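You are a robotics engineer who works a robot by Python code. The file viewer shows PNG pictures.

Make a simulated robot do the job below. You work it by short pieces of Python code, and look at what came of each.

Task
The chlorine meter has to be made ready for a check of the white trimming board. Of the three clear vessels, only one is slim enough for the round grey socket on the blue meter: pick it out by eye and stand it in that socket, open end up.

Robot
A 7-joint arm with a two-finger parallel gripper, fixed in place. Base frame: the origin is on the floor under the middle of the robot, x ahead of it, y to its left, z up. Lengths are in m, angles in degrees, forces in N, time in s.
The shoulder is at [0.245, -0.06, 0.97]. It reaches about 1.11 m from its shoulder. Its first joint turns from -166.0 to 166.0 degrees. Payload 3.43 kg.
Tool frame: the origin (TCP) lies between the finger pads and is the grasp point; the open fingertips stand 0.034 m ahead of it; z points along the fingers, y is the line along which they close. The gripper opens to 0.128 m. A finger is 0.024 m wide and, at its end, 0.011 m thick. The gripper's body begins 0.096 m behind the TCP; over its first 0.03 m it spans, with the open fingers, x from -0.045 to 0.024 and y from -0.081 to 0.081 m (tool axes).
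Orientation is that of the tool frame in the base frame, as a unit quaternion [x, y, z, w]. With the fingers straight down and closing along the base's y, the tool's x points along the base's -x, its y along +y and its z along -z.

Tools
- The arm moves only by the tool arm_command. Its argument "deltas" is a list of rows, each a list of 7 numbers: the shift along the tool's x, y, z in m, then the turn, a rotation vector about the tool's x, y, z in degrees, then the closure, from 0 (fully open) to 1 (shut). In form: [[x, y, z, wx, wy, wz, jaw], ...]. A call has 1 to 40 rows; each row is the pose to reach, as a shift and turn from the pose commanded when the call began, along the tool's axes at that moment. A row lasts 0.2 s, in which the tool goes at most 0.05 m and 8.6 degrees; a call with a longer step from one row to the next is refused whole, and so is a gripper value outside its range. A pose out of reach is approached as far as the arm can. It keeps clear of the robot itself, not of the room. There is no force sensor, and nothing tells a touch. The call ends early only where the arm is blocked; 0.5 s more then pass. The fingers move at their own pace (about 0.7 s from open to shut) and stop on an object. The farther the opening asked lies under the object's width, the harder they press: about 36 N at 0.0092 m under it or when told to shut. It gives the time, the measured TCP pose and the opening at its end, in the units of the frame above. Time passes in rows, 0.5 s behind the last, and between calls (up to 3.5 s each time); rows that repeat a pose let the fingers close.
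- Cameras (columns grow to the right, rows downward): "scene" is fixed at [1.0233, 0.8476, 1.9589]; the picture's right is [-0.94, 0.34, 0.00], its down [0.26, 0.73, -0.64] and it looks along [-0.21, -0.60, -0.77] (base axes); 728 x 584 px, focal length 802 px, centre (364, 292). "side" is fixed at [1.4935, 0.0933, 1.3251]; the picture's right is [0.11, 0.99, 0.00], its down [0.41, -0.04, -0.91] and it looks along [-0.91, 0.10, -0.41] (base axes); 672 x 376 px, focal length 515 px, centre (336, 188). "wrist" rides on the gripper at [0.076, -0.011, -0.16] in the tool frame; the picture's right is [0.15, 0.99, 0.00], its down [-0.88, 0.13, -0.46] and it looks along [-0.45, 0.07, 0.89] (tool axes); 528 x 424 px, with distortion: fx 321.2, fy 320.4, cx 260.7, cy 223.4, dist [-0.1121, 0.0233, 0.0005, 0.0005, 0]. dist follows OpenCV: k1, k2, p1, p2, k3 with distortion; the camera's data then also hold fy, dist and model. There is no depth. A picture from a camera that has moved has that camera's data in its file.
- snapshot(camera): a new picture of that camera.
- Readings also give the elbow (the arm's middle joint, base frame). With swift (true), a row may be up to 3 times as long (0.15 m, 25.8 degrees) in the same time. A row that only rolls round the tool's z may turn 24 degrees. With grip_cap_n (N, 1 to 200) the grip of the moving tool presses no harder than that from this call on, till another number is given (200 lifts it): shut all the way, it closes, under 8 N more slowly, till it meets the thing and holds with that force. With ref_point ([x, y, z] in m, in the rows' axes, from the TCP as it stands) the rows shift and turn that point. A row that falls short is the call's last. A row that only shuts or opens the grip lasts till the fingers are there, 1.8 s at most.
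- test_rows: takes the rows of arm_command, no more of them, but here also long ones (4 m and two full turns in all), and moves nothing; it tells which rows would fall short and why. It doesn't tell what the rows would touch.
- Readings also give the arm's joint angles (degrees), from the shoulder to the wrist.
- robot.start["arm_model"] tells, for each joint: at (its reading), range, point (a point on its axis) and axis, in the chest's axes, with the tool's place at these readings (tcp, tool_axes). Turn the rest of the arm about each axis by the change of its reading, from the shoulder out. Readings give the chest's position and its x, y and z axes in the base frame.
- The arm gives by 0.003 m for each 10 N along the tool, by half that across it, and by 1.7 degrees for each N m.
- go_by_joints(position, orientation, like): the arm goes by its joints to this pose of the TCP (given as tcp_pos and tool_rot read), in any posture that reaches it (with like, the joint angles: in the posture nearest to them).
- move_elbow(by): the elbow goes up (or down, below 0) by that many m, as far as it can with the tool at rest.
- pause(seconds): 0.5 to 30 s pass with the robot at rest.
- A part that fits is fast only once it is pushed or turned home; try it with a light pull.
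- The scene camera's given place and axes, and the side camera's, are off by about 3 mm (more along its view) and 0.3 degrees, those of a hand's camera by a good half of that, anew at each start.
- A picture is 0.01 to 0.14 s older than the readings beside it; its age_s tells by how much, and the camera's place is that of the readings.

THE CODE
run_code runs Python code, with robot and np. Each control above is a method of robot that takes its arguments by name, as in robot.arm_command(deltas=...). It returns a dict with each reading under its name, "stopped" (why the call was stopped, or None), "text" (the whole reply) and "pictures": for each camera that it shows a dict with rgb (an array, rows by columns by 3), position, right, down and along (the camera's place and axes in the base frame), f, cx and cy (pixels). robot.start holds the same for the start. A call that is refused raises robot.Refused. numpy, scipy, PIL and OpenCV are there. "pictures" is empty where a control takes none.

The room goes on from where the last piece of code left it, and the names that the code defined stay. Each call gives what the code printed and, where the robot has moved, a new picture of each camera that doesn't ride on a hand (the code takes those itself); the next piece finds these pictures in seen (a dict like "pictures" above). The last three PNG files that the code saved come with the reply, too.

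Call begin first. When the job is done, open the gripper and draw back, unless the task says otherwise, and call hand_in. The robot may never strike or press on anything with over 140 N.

Request:
begin()

```text
The code runs in /workdir/runs/start0.
time: 0.0
tcp_pos: [0.4496, -0.0444, 1.1804]
tool_rot: [0.0, 1.0, 0.0, -0.001]
finger_gap: 0.1281
joint angles: [-6.5, -33.2, 0.8, 120.0, 7.6, 92.6, -0.4]
elbow: [0.0308, -0.0834, 1.3757]
chest position: [0.2586, 0.0003, 0.9656]
chest axes: [[0.9999, 0.0001, -0.0136], [-0.0001, 1.0, 0.0], [0.0136, 0.0, 0.9999]]
at 0 s; pictures: scene, side
```

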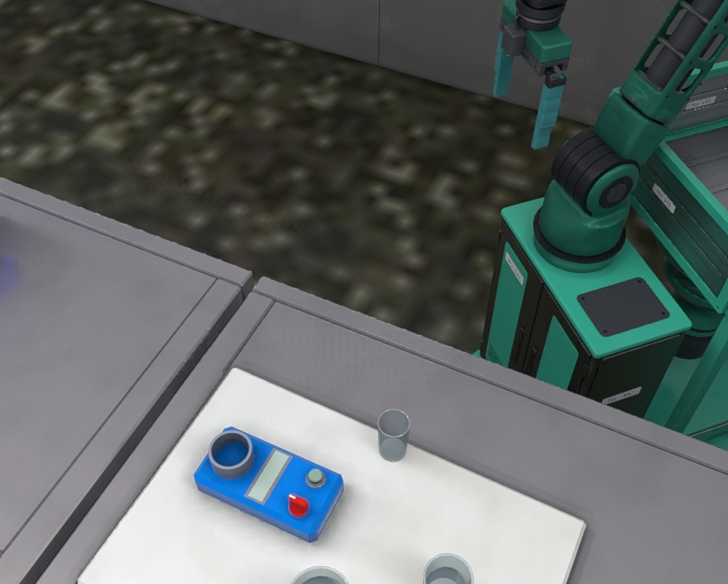

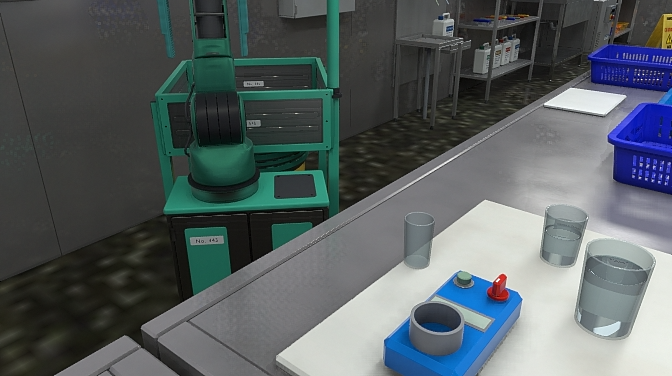

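```python
import pprint
from PIL import Image
s=robot.start
for k,v in s.items():
    if k!='pictures': print(k, ':', v)
for c,p in s['pictures'].items():
    print(c,{k:(v if k!='rgb' else v.shape) for k,v in p.items()})
w=robot.snapshot(camera='wrist')
print(w.keys())
for c,p in w['pictures'].items():
    print(c,{k:(v if k!='rgb' else v.shape) for k,v in p.items()})
Image.fromarray(w['pictures']['wrist']['rgb']).save('w.png')
Image.fromarray(s['pictures']['scene']['rgb'][350:584,170:520]).resize((1400,936),Image.BICUBIC).save('a.png')
Image.fromarray(s['pictures']['side']['rgb'][180:376,360:672]).resize((1404,882),Image.BICUBIC).save('b.png')
```

```text
stopped : None
text : time: 0.0
tcp_pos: [0.4496, -0.0444, 1.1804]
tool_rot: [0.0, 1.0, 0.0, -0.001]
finger_gap: 0.1281
joint angles: [-6.5, -33.2, 0.8, 120.0, 7.6, 92.6, -0.4]
elbow: [0.0308, -0.0834, 1.3757]
chest position: [0.2586, 0.0003, 0.9656]
chest axes: [[0.9999, 0.0001, -0.0136], [-0.0001, 1.0, 0.0], [0.0136, 0.0, 0.9999]]
time : 0.0
tcp_pos : [0.4496, -0.0444, 1.1804]
tool_rot : [0.0, 1.0, 0.0, -0.001]
finger_gap : 0.1281
joint angles : [-6.5, -33.2, 0.8, 120.0, 7.6, 92.6, -0.4]
elbow : [0.0308, -0.0834, 1.3757]
chest position : [0.2586, 0.0003, 0.9656]
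chest axes : [[0.9999, 0.0001, -0.0136], [-0.0001, 1.0, 0.0], [0.0136, 0.0, 0.9999]]
arm_model : {'at': [-6.48, -33.23, 0.83, 119.98, 7.57, 92.56, -0.38], 'range': [[-164.0, 164.0], [-84.0, 118.0], [-147.0, 147.0], [2.0, 147.0], [-84.0, 84.0], [-115.0, 115.0], [-172.0, 172.0]], 'point': [[-0.0112, -0.06, -0.1465], [-0.0132, -0.06, 0.0035], [-0.0892, -0.0684, 0.1168], [-0.2325, -0.0837, 0.4045], [0.0792, -0.0438, 0.4681], [0.1652, -0.0444, 0.4742], [0.167, -0.0445, 0.4042]], 'axis': [[0.0136, 0.0, -0.9999], [-0.1128, 0.9936, -0.0015], [-0.5558, -0.0618, 0.829], [-0.1247, 0.9921, -0.0097], [0.0708, -0.0008, -0.9975], [0.0067, 1.0, -0.0003], [0.0262, -0.0005, -0.9997]], 'slides': [False, False, False, False, False, False, False], 'tcp': [0.1718, -0.0445, 0.2233], 'tool_axes': [[-0.9997, 0.0001, -0.0262], [0.0001, 1.0, -0.0005], [0.0262, -0.0005, -0.9997]]}
scene {'position': array([1.0233, 0.8476, 1.9589]), 'right': array([-0.942 ,  0.3356,  0.    ]), 'down': array([ 0.2584,  0.7253, -0.6381]), 'along': array([-0.2142, -0.6011, -0.7699]), 'f': 802.3, 'cx': 364.0, 'cy': 292.0, 'age_s': 0.096, 'rgb': (584, 728, 3)}
wrist {'position': array([ 0.3735, -0.0569,  1.3397]), 'right': array([-0.1474,  0.9891, -0.0012]), 'down': array([0.8813, 0.1319, 0.4537]), 'along': array([ 0.449 ,  0.0658, -0.8911]), 'f': 321.2, 'cx': 260.7, 'cy': 223.4, 'fy': 320.4, 'dist': array([-0.1121,  0.0233,  0.0005,  0.0005,  0.    ]), 'model': 'radial', 'age_s': 0.106, 'rgb': (424, 528, 3)}
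side {'position': array([1.4935, 0.0933, 1.3251]), 'right': array([0.1076, 0.9942, 0.    ]), 'down': array([ 0.4084, -0.0442, -0.9117]), 'along': array([-0.9065,  0.0981, -0.4108]), 'f': 515.4, 'cx': 336.0, 'cy': 188.0, 'age_s': 0.087, 'rgb': (376, 672, 3)}
dict_keys(['stopped', 'text', 'taken', 'pictures'])
wrist {'position': array([ 0.3735, -0.0569,  1.3397]), 'right': array([-0.1474,  0.9891, -0.0012]), 'down': array([0.8813, 0.1319, 0.4537]), 'along': array([ 0.449 ,  0.0658, -0.8911]), 'f': 321.2, 'cx': 260.7, 'cy': 223.4, 'fy': 320.4, 'dist': array([-0.1121,  0.0233,  0.0005,  0.0005,  0.    ]), 'model': 'radial', 'age_s': 0.106, 'rgb': (424, 528, 3)}
at 0 s; pictures: w.png, a.png, b.png
```

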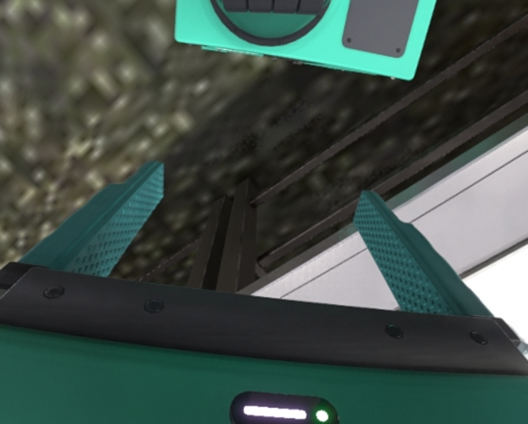

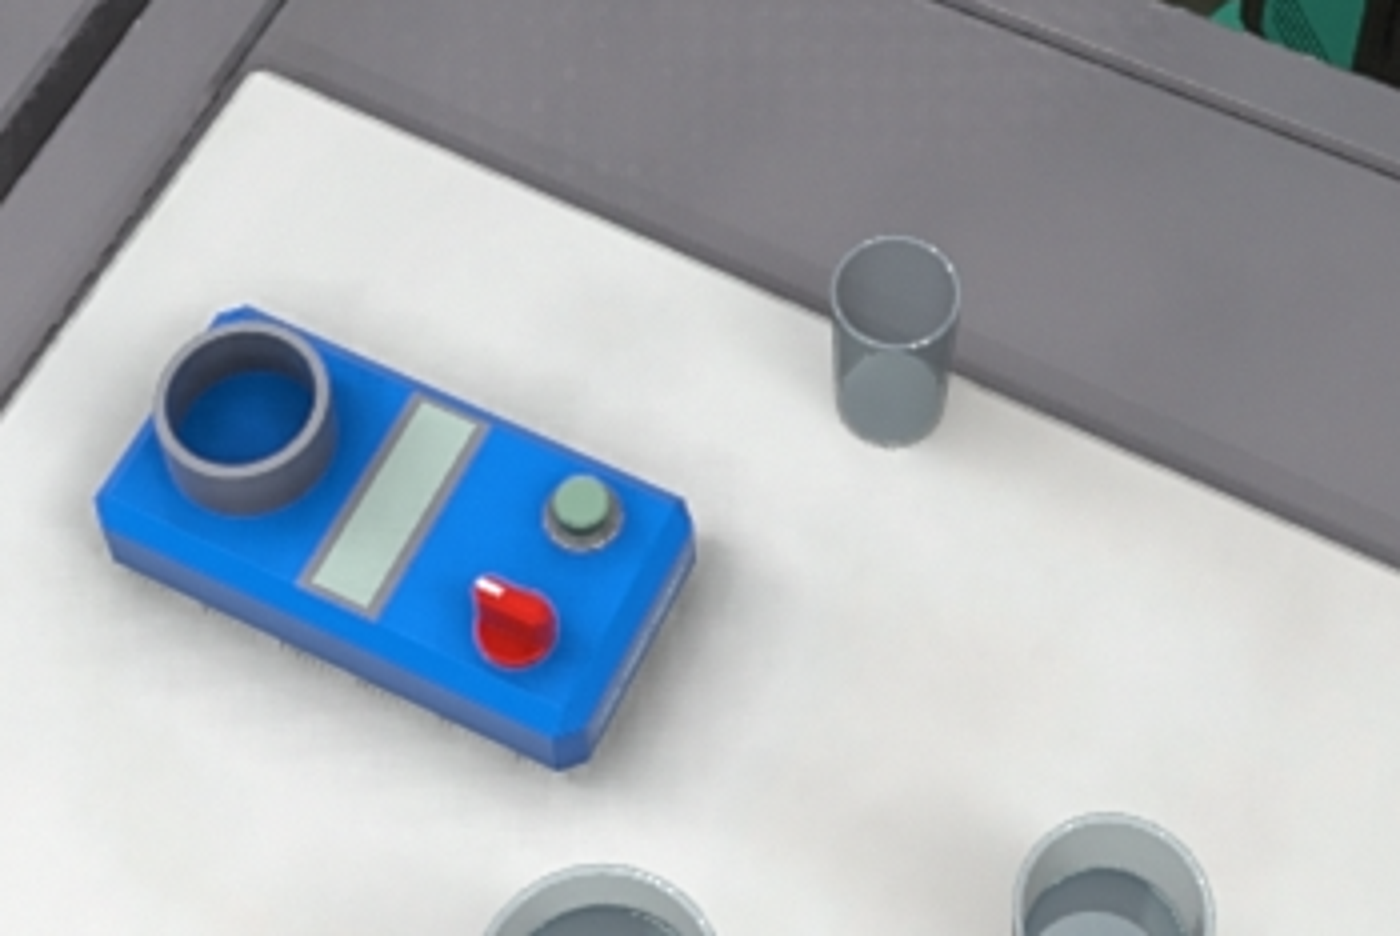

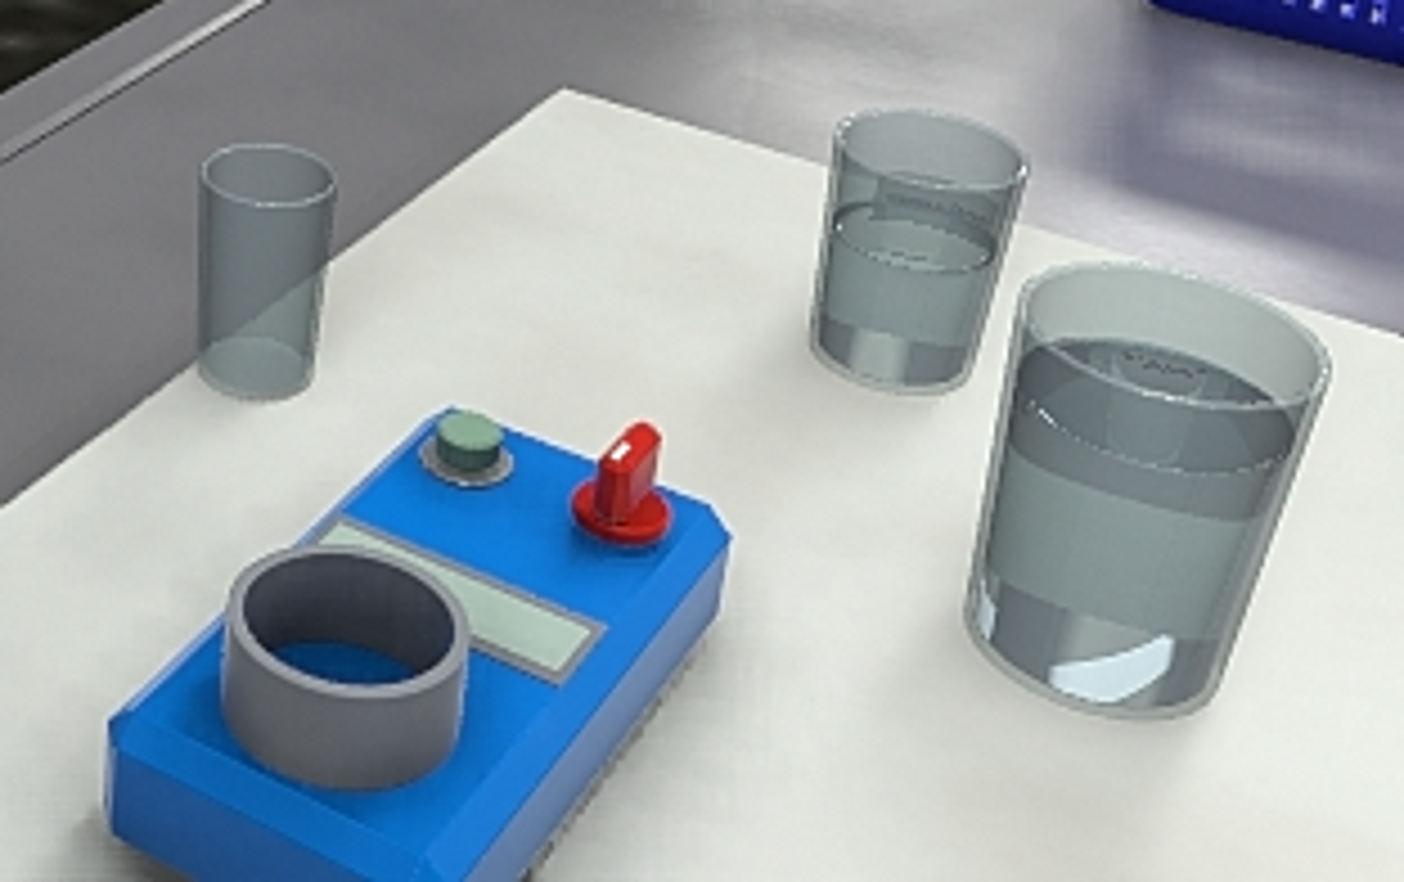

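```python
import cv2
from scipy.spatial.transform import Rotation as R
np.set_printoptions(precision=4,suppress=True)
def ray(p,u,v):
    if 'dist' in p:
        K=np.array([[p['f'],0,p['cx']],[0,p['fy'],p['cy']],[0,0,1]])
        x,y=cv2.undistortPointsIter(np.array([[[u,v]]],float),K,np.array(p['dist']),None,None,(3,50,1e-9))[0,0]
    else:
        x=(u-p['cx'])/p['f'];y=(v-p['cy'])/p['f']
    d=x*np.array(p['right'])+y*np.array(p['down'])+np.array(p['along'])
    return np.array(p['position']),d/np.linalg.norm(d)
def tri(*obs):
    A=np.zeros((3,3));b=np.zeros(3);rs=[ray(*o) for o in obs]
    for o,d in rs:
        M=np.eye(3)-np.outer(d,d);A+=M;b+=M@o
    X=np.linalg.solve(A,b)
    return X,[np.linalg.norm(np.cross(X-o,d)) for o,d in rs]
def proj(p,X):
    X=np.atleast_2d(X)-np.array(p['position'])
    x=X@np.array(p['right']);y=X@np.array(p['down']);z=X@np.array(p['along'])
    x=x/z;y=y/z
    if 'dist' in p:
        k1,k2,p1,p2,k3=p['dist'];r2=x*x+y*y;s=1+k1*r2+k2*r2**2+k3*r2**3
        x,y=x*s+2*p1*x*y+p2*(r2+2*x*x),y*s+p1*(r2+2*y*y)+2*p2*x*y
    return np.c_[x*p['f']+p['cx'],y*p.get('fy',p['f'])+p['cy']]
def onz(p,u,v,z):
    o,d=ray(p,u,v);return o+d*(z-o[2])/d[2]
S0=s['pictures']['scene'];D0=s['pictures']['side']
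a=lambda x,y:(S0,x/4+170,y/4+350)
b=lambda x,y:(D0,x/4.5+360,y/4.5+180)
for n,o in dict(vtop=(a(896,292),b(268,175)),vbot=(a(892,398),b(256,368)),sock=(a(242,400),b(347,620)),btn=(a(581,502),b(470,430)),
   boardcorner=((S0,585,521),b(565,88)),boardc2=((S0,234,367),(D0,275,358)),midtop=((S0,448.5,575),b(930,150))).items():
    print(n,*tri(*o))
for n,(p,l,r,X) in dict(v=(S0,832/4,961/4,tri(a(896,292),b(268,175))[0]),v2=(D0,199/4.5,338/4.5,tri(a(896,292),b(268,175))[0]),sin=(S0,167/4,316/4,tri(a(242,400),b(347,620))[0]),sout=(S0,153/4,332/4,tri(a(242,400),b(347,620))[0])).items():
    print(n,(r-l)/p['f']*((X-p['position'])@p['along']))
```

```text
vtop [0.7834 0.3029 0.9438] [np.float64(0.0013054883878139845), np.float64(0.0013054883878139655)]
vbot [0.783  0.3033 0.864 ] [np.float64(0.00206250070973786), np.float64(0.002062500709737928)]
sock [1.0171 0.263  0.9371] [np.float64(0.0021391720617274235), np.float64(0.002139172061727524)]
btn [0.9137 0.3335 0.922 ] [np.float64(0.00196446383245479), np.float64(0.0019644638324551123)]
boardcorner [0.566  0.5035 0.8653] [np.float64(0.0028327250880345596), np.float64(0.002832725088034514)]
boardc2 [0.9746 0.0692 0.8566] [np.float64(0.002228952476642704), np.float64(0.002228952476642283)]
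midtop [0.8007 0.5365 0.951 ] [np.float64(0.0035275182588899025), np.float64(0.0035275182588899202)]
v 0.046639499575446365
v2 0.04919623624075725
sin 0.05289999591747378
sout 0.06355100180689803
at 0 s; pictures: none, as the robot has not moved
```

```python
def Rtool(az,lean):
    return R.from_euler('z',az,degrees=True)*R.from_euler('y',-lean,degrees=True)*R.from_quat([0,1,0,0])
cmd={'p':np.array(s['tcp_pos']),'R':R.from_quat(s['tool_rot']),'j':0.0}
def rows_to(p,Rt,jaw=None,step=0.03,astep=6,hold=1):
    jaw=cmd['j'] if jaw is None else jaw
    dp=cmd['R'].inv().apply(np.array(p)-cmd['p']);dr=(cmd['R'].inv()*Rt).as_rotvec(degrees=True)
    n=int(max(1,np.ceil(np.linalg.norm(dp)*1.5/step),np.ceil(np.linalg.norm(dr)*1.5/astep)))
    n=min(n,40-hold)
    t=np.arange(1,n+1)/n;t=t*t*(3-2*t)
    rows=[[*(dp*k),*(dr*k),jaw] for k in t]
    rows+= [rows[-1]]*hold
    return [[float(x) for x in r] for r in rows]
last=None
def move(p,Rt=None,jaw=None,step=0.03,astep=6,hold=1,**kw):
    global last
    Rt=cmd['R'] if Rt is None else Rt
    rows=rows_to(p,Rt,jaw,step,astep,hold)
    r=robot.arm_command(deltas=rows,**kw);last=r
    cmd['p']=np.array(p,float);cmd['R']=Rt;cmd['j']=rows[-1][6]
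    e=np.array(r['tcp_pos'])-cmd['p'];er=(R.from_quat(r['tool_rot'])*Rt.inv()).as_rotvec(degrees=True)
    print('t',r['time'],'tcp',r['tcp_pos'],'err',e,'rot err',er.round(2),'gap',r['finger_gap'],'stopped',r['stopped'],'j',r['joint angles'],'elb',r['elbow'])
    if r['stopped']: print(r['text']); raise RuntimeError('stopped')
    return r
CAM=np.array([0.076,-0.011,-0.16]);AL=np.array([-0.45,0.07,0.89]);AL/=np.linalg.norm(AL)
def lookpose(X,az,lean,d):
    Rt=Rtool(az,lean);return np.array(X)-Rt.apply(CAM+AL*d),Rt
def snap(cam='wrist',name=None,sc=2):
    p=robot.snapshot(camera=cam)['pictures'][cam]
    if name: 
        im=Image.fromarray(p['rgb']);im.resize((im.width*sc,im.height*sc),Image.BICUBIC).save(name)
    return p
V=np.array([0.783,0.303,0.944]);K=np.array([1.017,0.263,0.937])
print(Rtool(25,35).as_matrix())
p,Rt=lookpose(V,25,0,0.30);print(p)
print(robot.test_rows(deltas=rows_to(p,Rt))['text'])
for X in (V,K):
  for dz in (0,0.08):
    print(robot.test_rows(deltas=rows_to(X+[0,0,dz],Rtool(25,35)))['text'])
```

```text
[[-0.7424 -0.4226  0.5198]
 [-0.3462  0.9063  0.2424]
 [-0.5736  0.     -0.8192]]
[0.7337 0.269  1.0511]
every row is in reach
every row is in reach
every row is in reach
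every row is in reach
every row is in reach
at 0 s; pictures: scene, side
```

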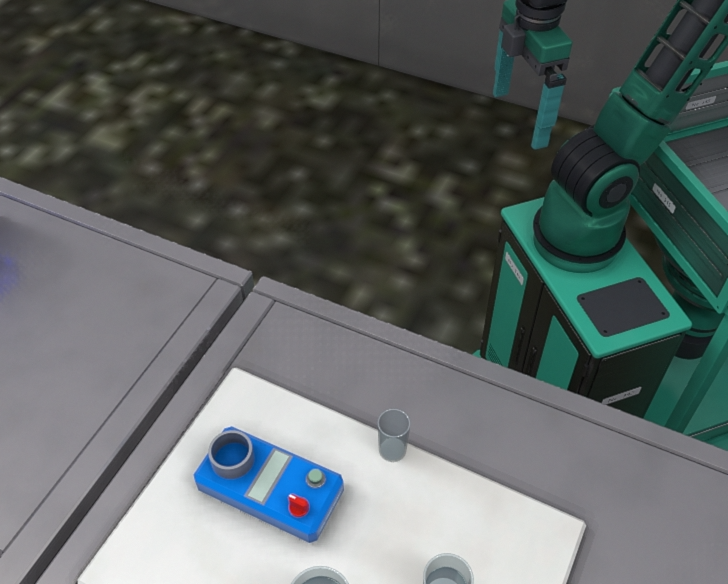

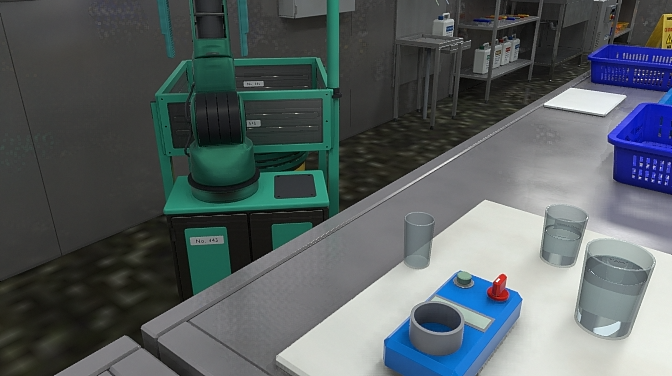

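```python
move(p+[0,0,0.05],Rt)
move(p,Rt,hold=3)
W1=snap('wrist','w1.png');print({k:v for k,v in W1.items() if k!='rgb'})
print(proj(W1,V))
```

```text
t 5.5 tcp [0.7319, 0.2696, 1.1021] err [-0.0018  0.0006  0.001 ] rot err [-0.14  0.09  0.07] gap 0.1281 stopped None j [-35.8, 16.3, -0.3, 84.1, 2.7, 79.0, 7.7] elb [0.3801, 0.0384, 1.3972]
t 6.7 tcp [0.7327, 0.2683, 1.0521] err [-0.001  -0.0007  0.001 ] rot err [-0.25  0.06  0.07] gap 0.1281 stopped None j [-34.9, 17.3, 0.6, 89.9, 2.6, 72.2, 7.9] elb [0.3882, 0.0418, 1.3912]
{'position': array([0.6693, 0.2253, 1.2111]), 'right': array([-0.5521,  0.8337, -0.0028]), 'down': array([0.7424, 0.4931, 0.4536]), 'along': array([ 0.3796,  0.2483, -0.8912]), 'f': 321.2, 'cx': 260.7, 'cy': 223.4, 'fy': 320.4, 'dist': array([-0.1121,  0.0233,  0.0005,  0.0005,  0.    ]), 'model': 'radial', 'age_s': 0.106}
[[263.6423 225.0721]]
at 7 s; pictures: scene, side, w1.png
```

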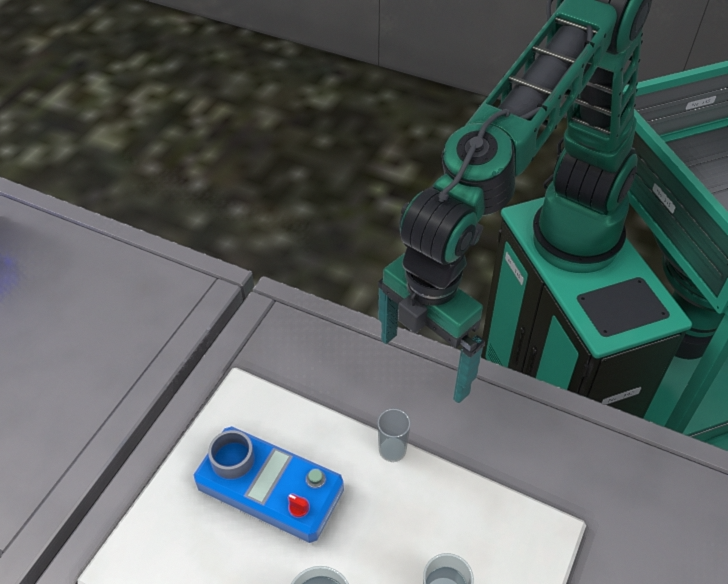

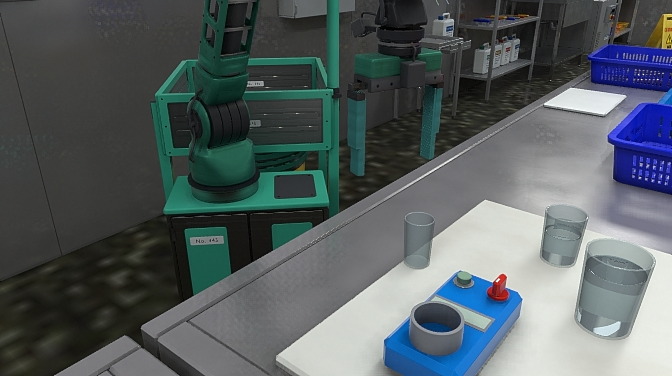

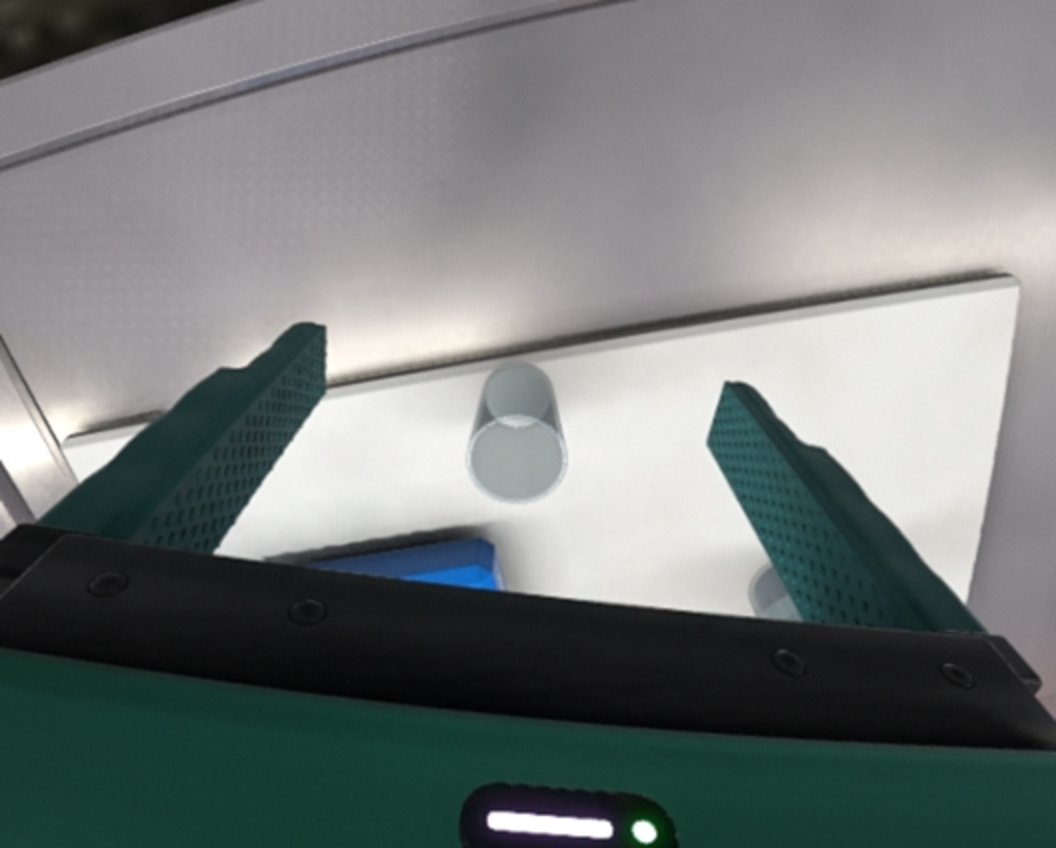

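```python
p,Rt=lookpose(K,25,10,0.28);print(p)
print(robot.test_rows(deltas=rows_to(p,Rt))['text'])
move(p,Rt,hold=3)
W2=snap('wrist','w2.png')
p,Rt=lookpose(K,25,35,0.28);print(p)
p=p+[0,0,0.02]
move(p,Rt,hold=3)
W3=snap('wrist','w3.png')
```

```text
[0.9619 0.2278 1.0162]
every row is in reach
t 9.8 tcp [0.961, 0.2276, 1.0182] err [-0.0009 -0.0002  0.002 ] rot err [0.01 0.01 0.06] gap 0.1281 stopped None j [-22.7, 36.9, -1.8, 63.4, -4.0, 69.0, 0.1] elb [0.5287, 0.059, 1.306]
[0.9371 0.2162 0.9814]
t 11.9 tcp [0.9355, 0.2162, 1.0029] err [-0.0016 -0.      0.0015] rot err [-0.13 -0.19  0.12] gap 0.1281 stopped None j [-23.1, 22.0, -2.5, 96.7, -3.2, 25.4, -1.9] elb [0.437, 0.0193, 1.3802]
at 12 s; pictures: scene, side, w2.png, w3.png
```

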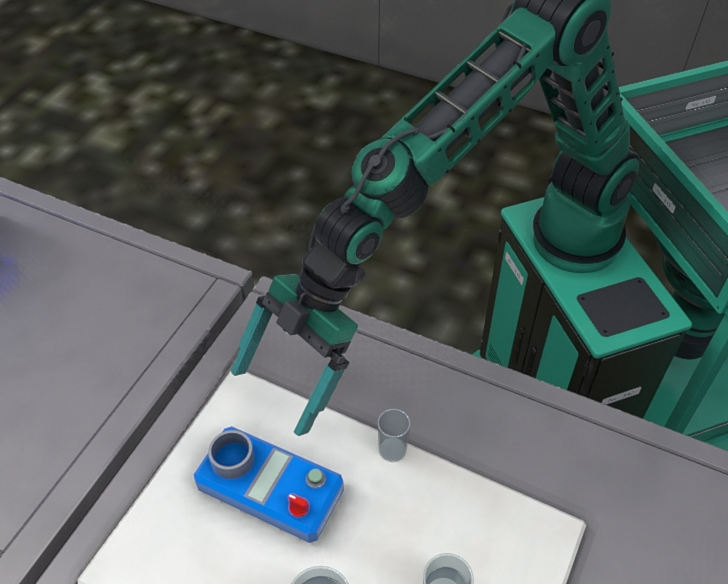

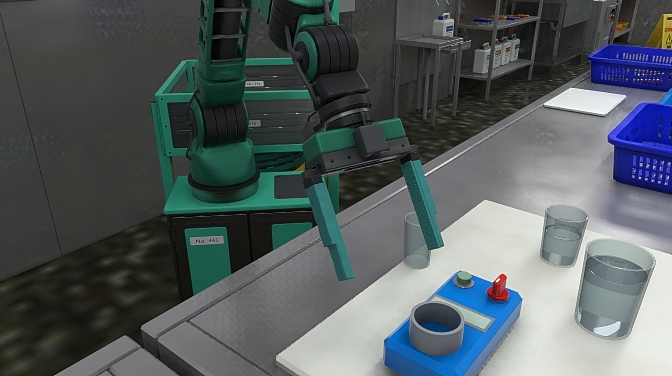

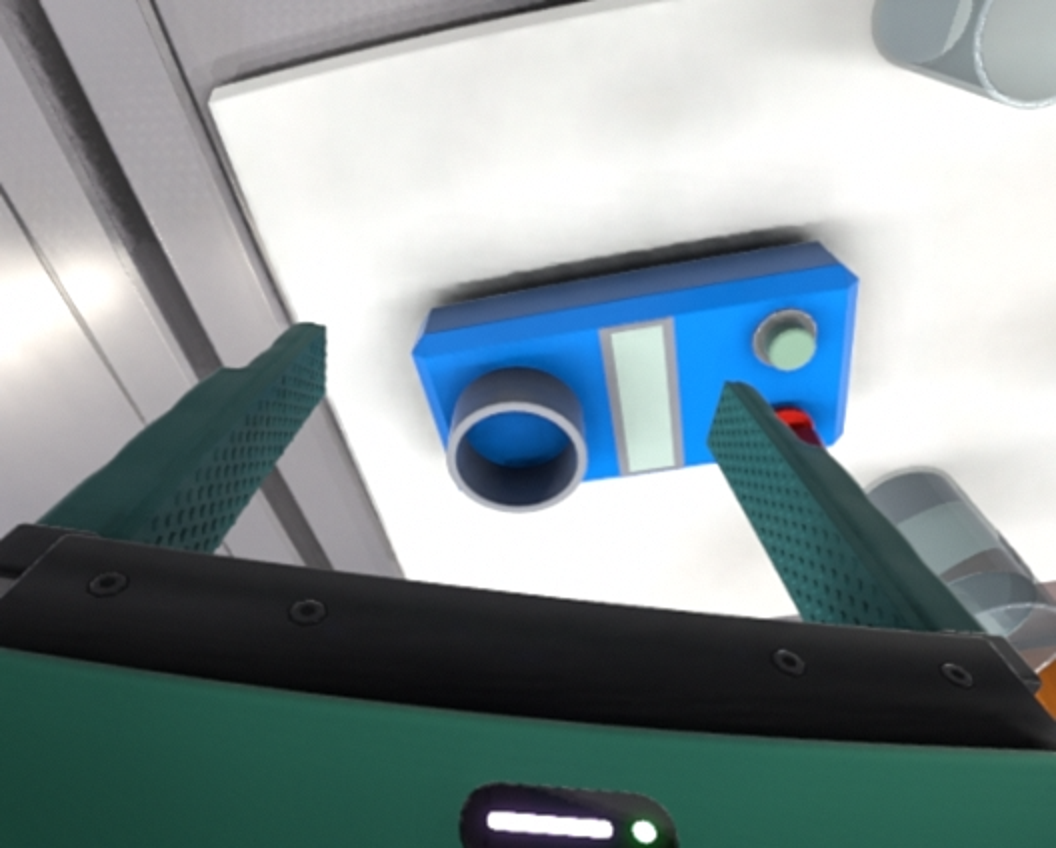

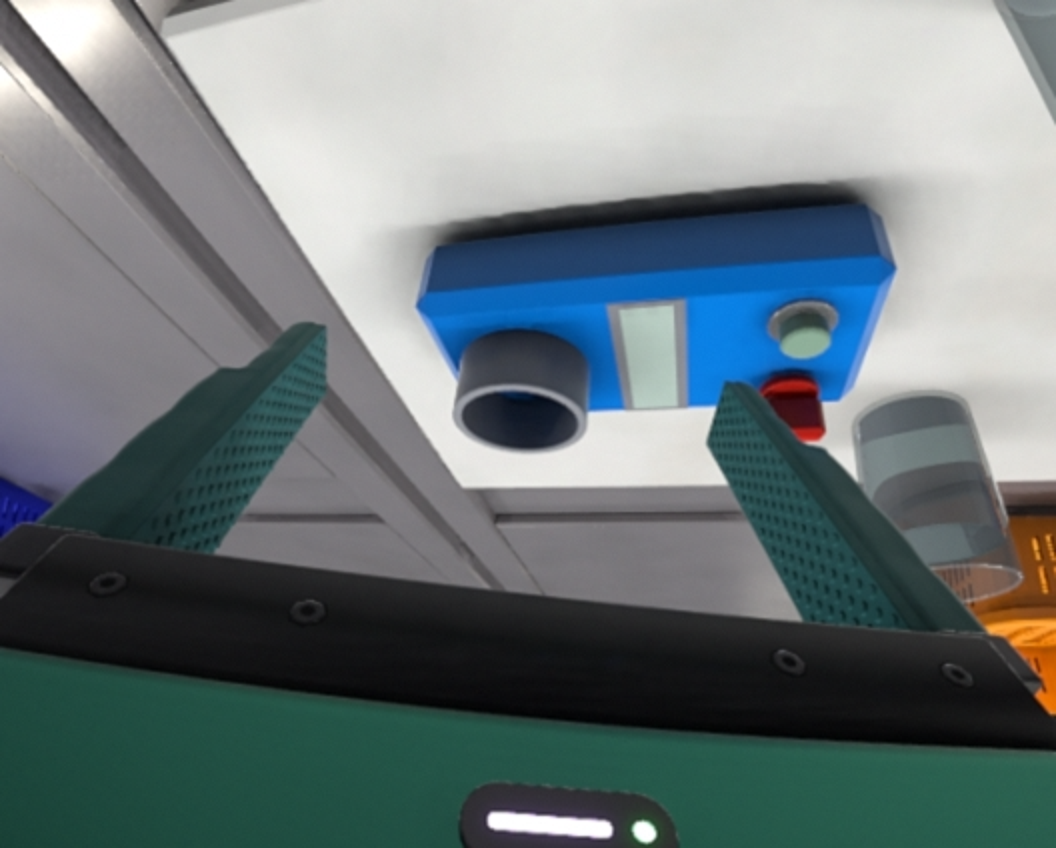

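```python
p,Rt=lookpose(K,-10,15,0.28);print(p)
print(robot.test_rows(deltas=rows_to(p,Rt))['text'])
move(p,Rt,hold=3)
W4=snap('wrist','w4.png')
p,Rt=lookpose(K,25,25,0.235);p=p+[0,0,0.02];print(p)
move(p,Rt,hold=3)
W5=snap('wrist','w5.png')
p,Rt=lookpose(K,60,15,0.28);print(p)
print(robot.test_rows(deltas=rows_to(p,Rt))['text'])
move(p,Rt,hold=3)
W6=snap('wrist','w6.png')
```

```text
[0.9452 0.2669 1.0103]
every row is in reach
t 14.8 tcp [0.943, 0.2657, 1.0131] err [-0.0022 -0.0012  0.0028] rot err [ 0.22 -0.13  0.31] gap 0.1281 stopped None j [-32.6, 36.4, -3.1, 66.2, 18.6, 63.8, 22.4] elb [0.5034, 0.1039, 1.3122]
[0.976  0.2379 0.989 ]
t 17.5 tcp [0.9745, 0.2387, 0.9914] err [-0.0015  0.0008  0.0024] rot err [ 0.15 -0.05 -0.01] gap 0.1281 stopped None j [-22.7, 31.5, -1.2, 79.5, -2.4, 43.1, -1.2] elb [0.497, 0.044, 1.3356]
[0.9887 0.1968 1.0103]
every row is in reach
t 20.2 tcp [0.9864, 0.1979, 1.0125] err [-0.0023  0.0011  0.0022] rot err [-0.17 -0.23  0.03] gap 0.1281 stopped None j [-12.5, 39.4, 1.8, 60.7, -23.8, 66.8, -23.2] elb [0.5591, 0.0098, 1.2948]
at 20 s; pictures: scene, side, w4.png, w5.png, w6.png
```

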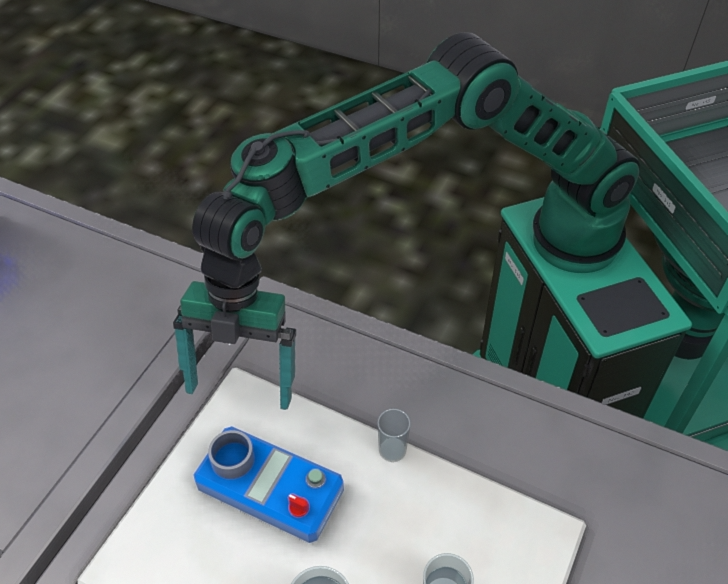

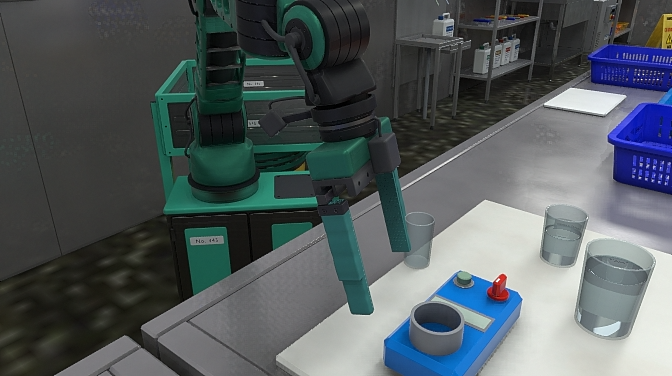

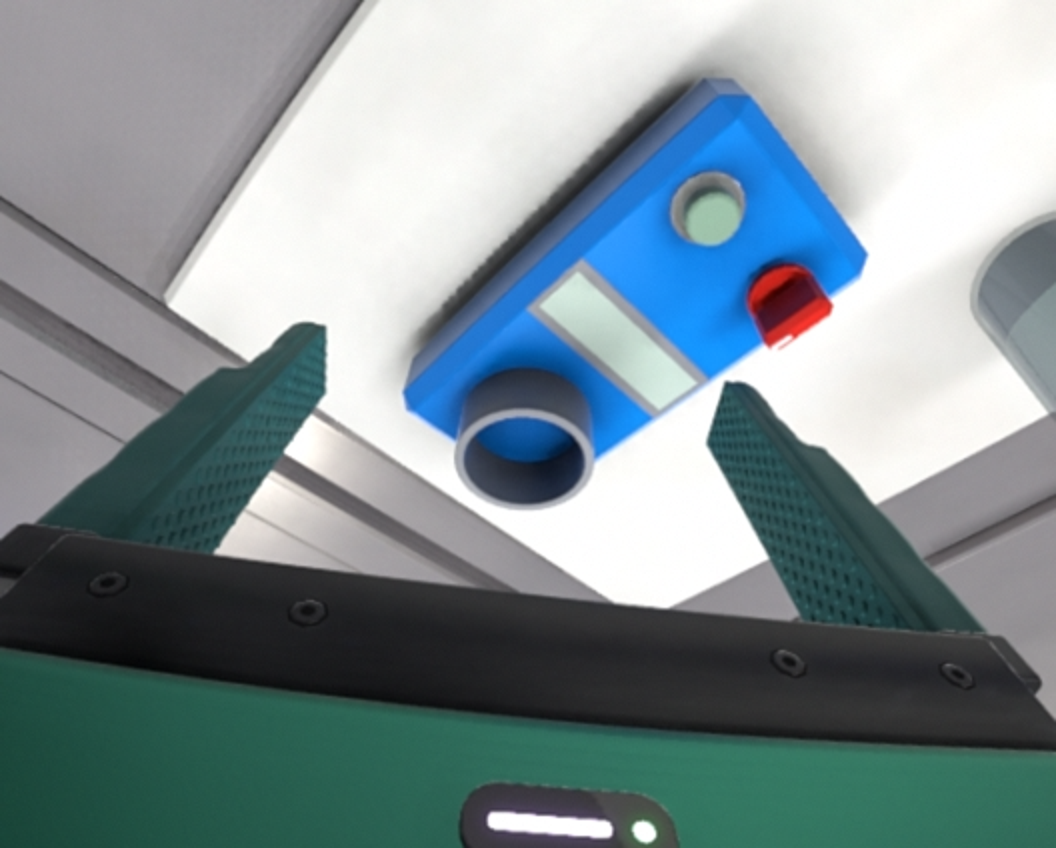

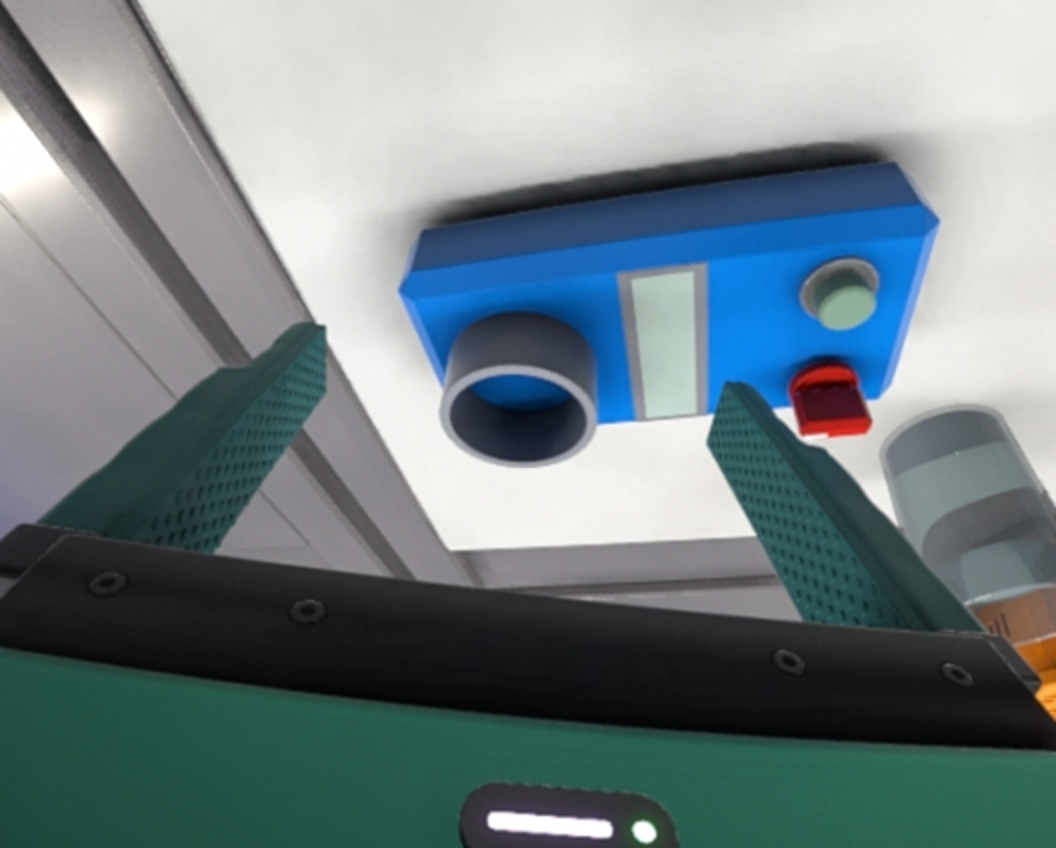

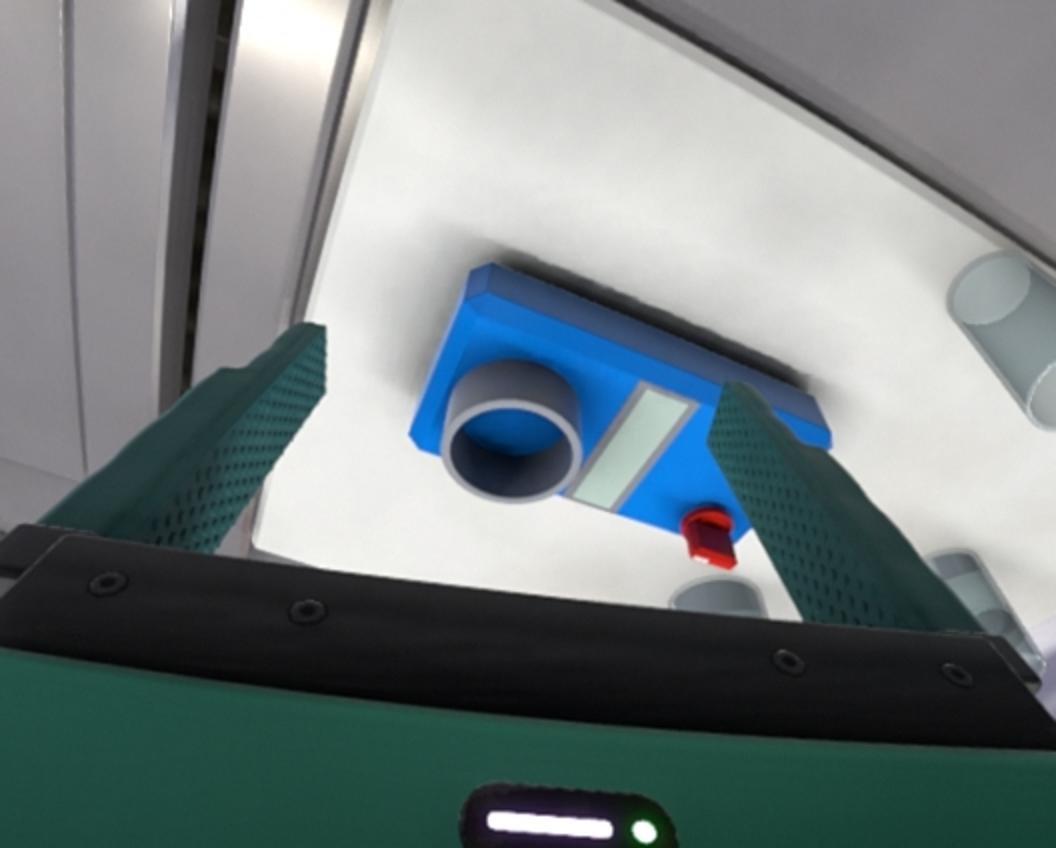

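```python
from scipy.ndimage import map_coordinates, gaussian_filter
from scipy.optimize import least_squares
def circ(C,r,n=90):
    t=np.linspace(0,2*np.pi,n,endpoint=False);return np.array(C)+r*np.c_[np.cos(t),np.sin(t),0*t]
def edgepts(P,C,r,sign=1,w=3,ch=0,ridge=False,n=90):
    g=P['rgb'].astype(float);g=g[...,ch] if ch is not None else g.mean(2)
    uv=proj(P,circ(C,r,n));tg=np.roll(uv,-1,0)-np.roll(uv,1,0);nn=np.c_[tg[:,1],-tg[:,0]];nn/=np.linalg.norm(nn,axis=1)[:,None]
    nn*=np.sign(((uv-uv.mean(0))*nn).sum(1))[:,None]
    ss=np.arange(-w-1,w+1.01,0.1);out=[]
    for q,m in zip(uv,nn):
        pts=q+ss[:,None]*m;v=map_coordinates(g,[pts[:,1],pts[:,0]],order=3,mode='nearest')
        v=gaussian_filter(v,4)
        d=sign*(-np.gradient(np.gradient(gaussian_filter(v,4))) if ridge else np.gradient(v))
        i=np.argmax(d[10:-10])+10;out.append(pts[i])
    return np.array(out)
def fitc(views,x0,fix=None):
    def res(x):
        x=x.copy()
        if fix:
            for k,v in fix.items(): x[k]=v
        o=[]
        for P,pts in views:
            uv=proj(P,circ(x[:3],x[3],720))
            d=np.linalg.norm(pts[:,None]-uv[None],axis=2);i=d.argmin(1)
            tg=uv[(i+1)%720]-uv[i-1];tg/=np.linalg.norm(tg,axis=1)[:,None]
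            e=pts-uv[i];o.append(e[:,0]*tg[:,1]-e[:,1]*tg[:,0])
        return np.concatenate(o)
    r=least_squares(res,x0,loss='soft_l1',f_scale=0.3,x_scale=0.001,diff_step=1e-5)
    x=r.x.copy()
    if fix:
        for k,v in fix.items(): x[k]=v
    return x,np.median(np.abs(r.fun))
def overlay(P,circs,box=None,sc=5,pts=None):
    if box is None:
        uv=np.vstack([proj(P,circ(C,r)) for C,r in circs]);c=(uv.min(0)+uv.max(0))/2;box=(int(c[0]-55),int(c[1]-55),int(c[0]+55),int(c[1]+55))
    im=np.array(Image.fromarray(P['rgb']).crop(box).resize(((box[2]-box[0])*sc,(box[3]-box[1])*sc),Image.BICUBIC))
    for C,r in circs:
        for u in proj(P,circ(C,r,60)):
            cv2.circle(im,tuple(np.round((u-box[:2]+0.5)*sc-0.5).astype(int).tolist()),1,(255,0,0),-1)
    if pts is not None:
        for u in pts: cv2.circle(im,tuple(np.round((u-box[:2]+0.5)*sc-0.5).astype(int).tolist()),1,(0,255,0),-1)
    return im
Ws=[W2,W3,W4,W5,W6]
X,e=tri((W2,258.3,228),(W3,260,208.5),(W4,262,229),(W5,259.5,207.5),(W6,256,224.5));print(X,e)
xk=np.r_[X,0.026]
for it in range(2):
    vs=[(P,edgepts(P,xk[:3],xk[3],w=3)) for P in Ws]
    xk,e=fitc(vs,xk);print(xk,e)
for v in vs: print(fitc([v],xk,{3:xk[3]}),fitc([v],xk,{2:xk[2]}))
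ims=[overlay(P,[(xk[:3],xk[3]),(xk[:3]-[0,0,0.03],xk[3])],pts=pt) for P,pt in vs]+[overlay(D0,[(xk[:3],xk[3])])]
Image.fromarray(np.vstack([np.hstack(ims[:3]),np.hstack(ims[3:])])).save('o.png')
```

```text
[1.0221 0.2628 0.9381] [np.float64(0.0007021599588820126), np.float64(0.0010447269975263664), np.float64(0.0005510282761949781), np.float64(0.00013871173200035515), np.float64(0.0008379809790416716)]
[1.0227 0.2627 0.9408 0.0265] 0.20707267454285125
[1.0227 0.2627 0.9408 0.0265] 0.20111486071129017
(array([1.0228, 0.2622, 0.9403, 0.0265]), np.float64(0.09166789351238111)) (array([1.0224, 0.262 , 0.9408, 0.0264]), np.float64(0.09166262478203015))
(array([1.0237, 0.2639, 0.9405, 0.0265]), np.float64(0.1150903939213084)) (array([1.0232, 0.2636, 0.9408, 0.0264]), np.float64(0.11506859944698256))
(array([1.0225, 0.263 , 0.9412, 0.0265]), np.float64(0.0825547177175498)) (array([1.0229, 0.263 , 0.9408, 0.0265]), np.float64(0.08255344537720646))
(array([1.023 , 0.2628, 0.9404, 0.0265]), np.float64(0.15423867504910094)) (array([1.0226, 0.2625, 0.9408, 0.0264]), np.float64(0.15418132328966322))
(array([1.0225, 0.2621, 0.9414, 0.0265]), np.float64(0.10246208182179953)) (array([1.0227, 0.2626, 0.9408, 0.0266]), np.float64(0.10246409250409937))
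at 20 s; pictures: o.png
```

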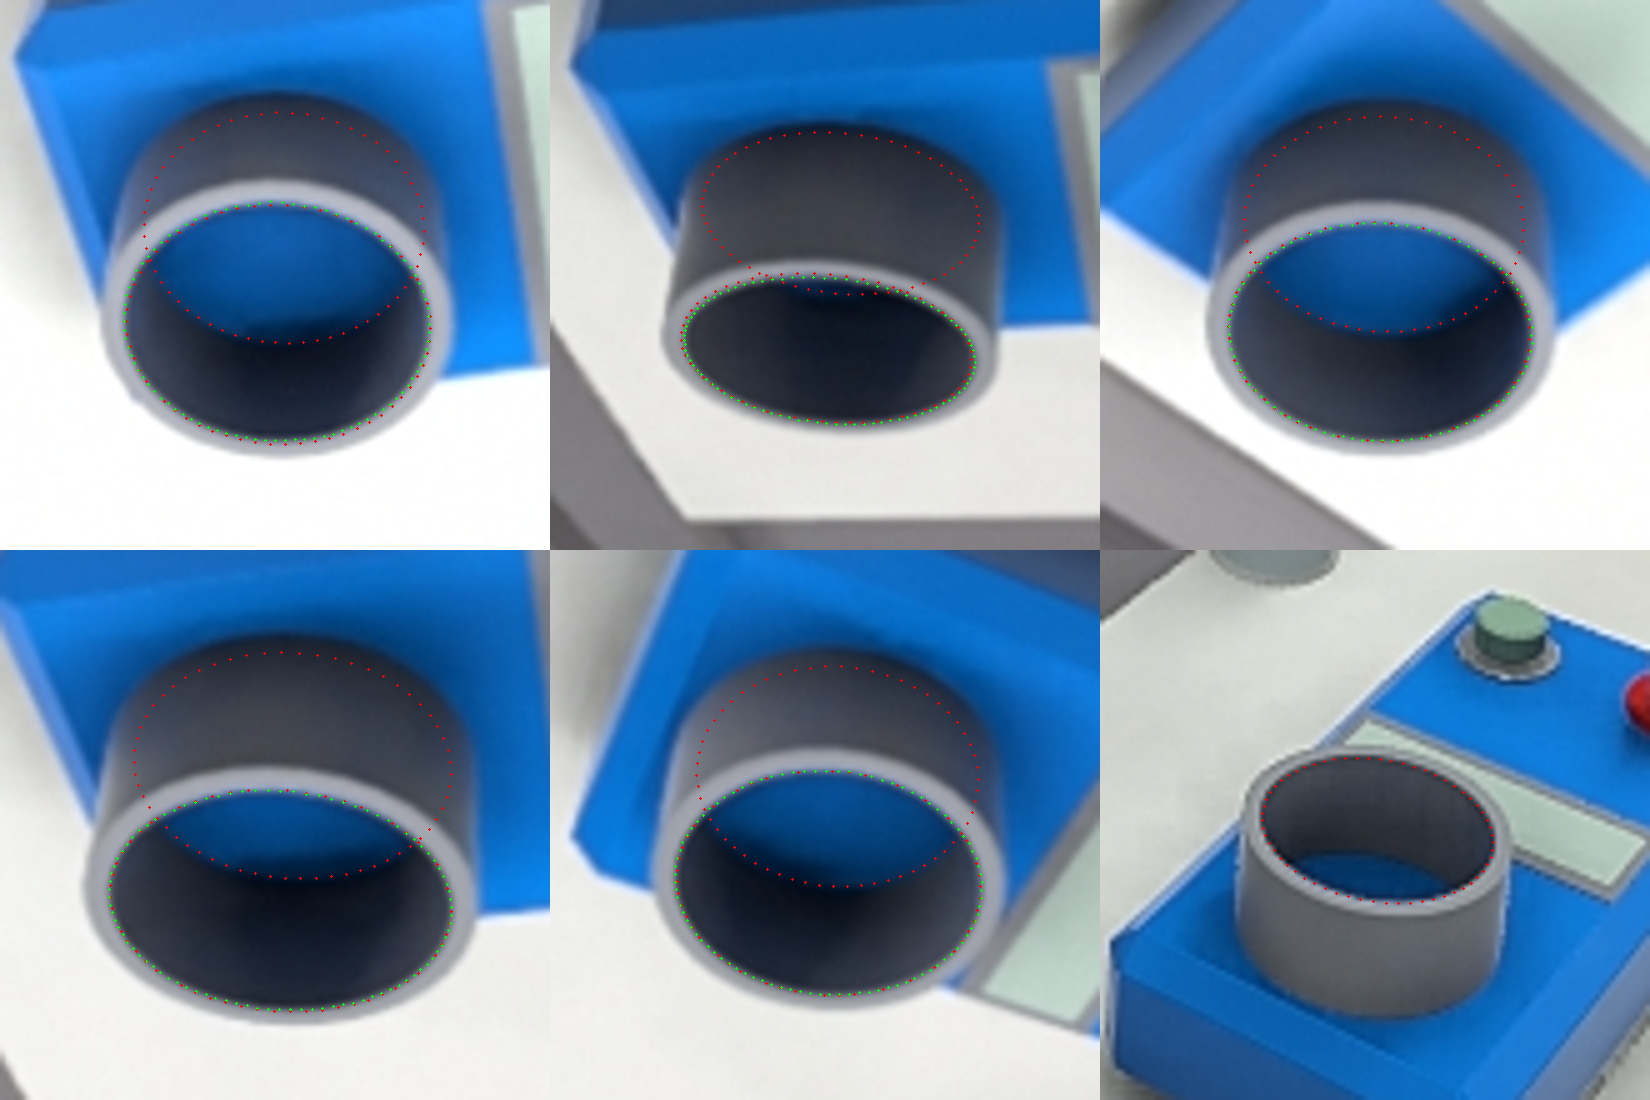

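```python
V=np.array([0.788,0.302,0.946])
move([0.90,0.23,1.07],Rtool(45,15))
p,Rt=lookpose(V,55,10,0.27);print(p)
move(p,Rt,hold=3)
W7=snap('wrist','w7.png')
p,Rt=lookpose(V,0,10,0.27);print(p)
move(p,Rt,hold=3)
W8=snap('wrist','w8.png')
p,Rt=lookpose(V,25,25,0.235);p=p+[0,0,0.02];print(p)
move(p,Rt,hold=3)
W9=snap('wrist','w9.png')
```

```text
t 21.8 tcp [0.8984, 0.2295, 1.0708] err [-0.0016 -0.0005  0.0008] rot err [-0.2   0.01 -0.32] gap 0.1281 stopped None j [-21.0, 25.7, -0.3, 75.4, -13.1, 63.8, -11.6] elb [0.4634, 0.0222, 1.3632]
[0.7608 0.2493 1.0172]
t 24.1 tcp [0.76, 0.2487, 1.0179] err [-0.0008 -0.0006  0.0007] rot err [-0.05  0.01  0.13] gap 0.1281 stopped None j [-32.1, 15.1, -4.4, 98.7, -9.8, 56.2, -18.6] elb [0.3825, 0.0225, 1.398]
[0.7292 0.2941 1.0172]
t 27.6 tcp [0.7278, 0.2933, 1.0178] err [-0.0014 -0.0008  0.0006] rot err [-0.11  0.13 -0.01] gap 0.1281 stopped None j [-40.3, 15.9, 2.3, 97.5, 14.8, 57.8, 29.4] elb [0.3695, 0.0474, 1.3983]
[0.747  0.2769 0.998 ]
t 29.9 tcp [0.7457, 0.2766, 1.0] err [-0.0013 -0.0003  0.002 ] rot err [ 0.02 -0.08  0.08] gap 0.1281 stopped None j [-38.1, 9.8, 0.1, 111.8, 7.1, 33.0, 7.9] elb [0.3384, 0.0124, 1.4132]
at 30 s; pictures: scene, side, w7.png, w8.png, w9.png
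```

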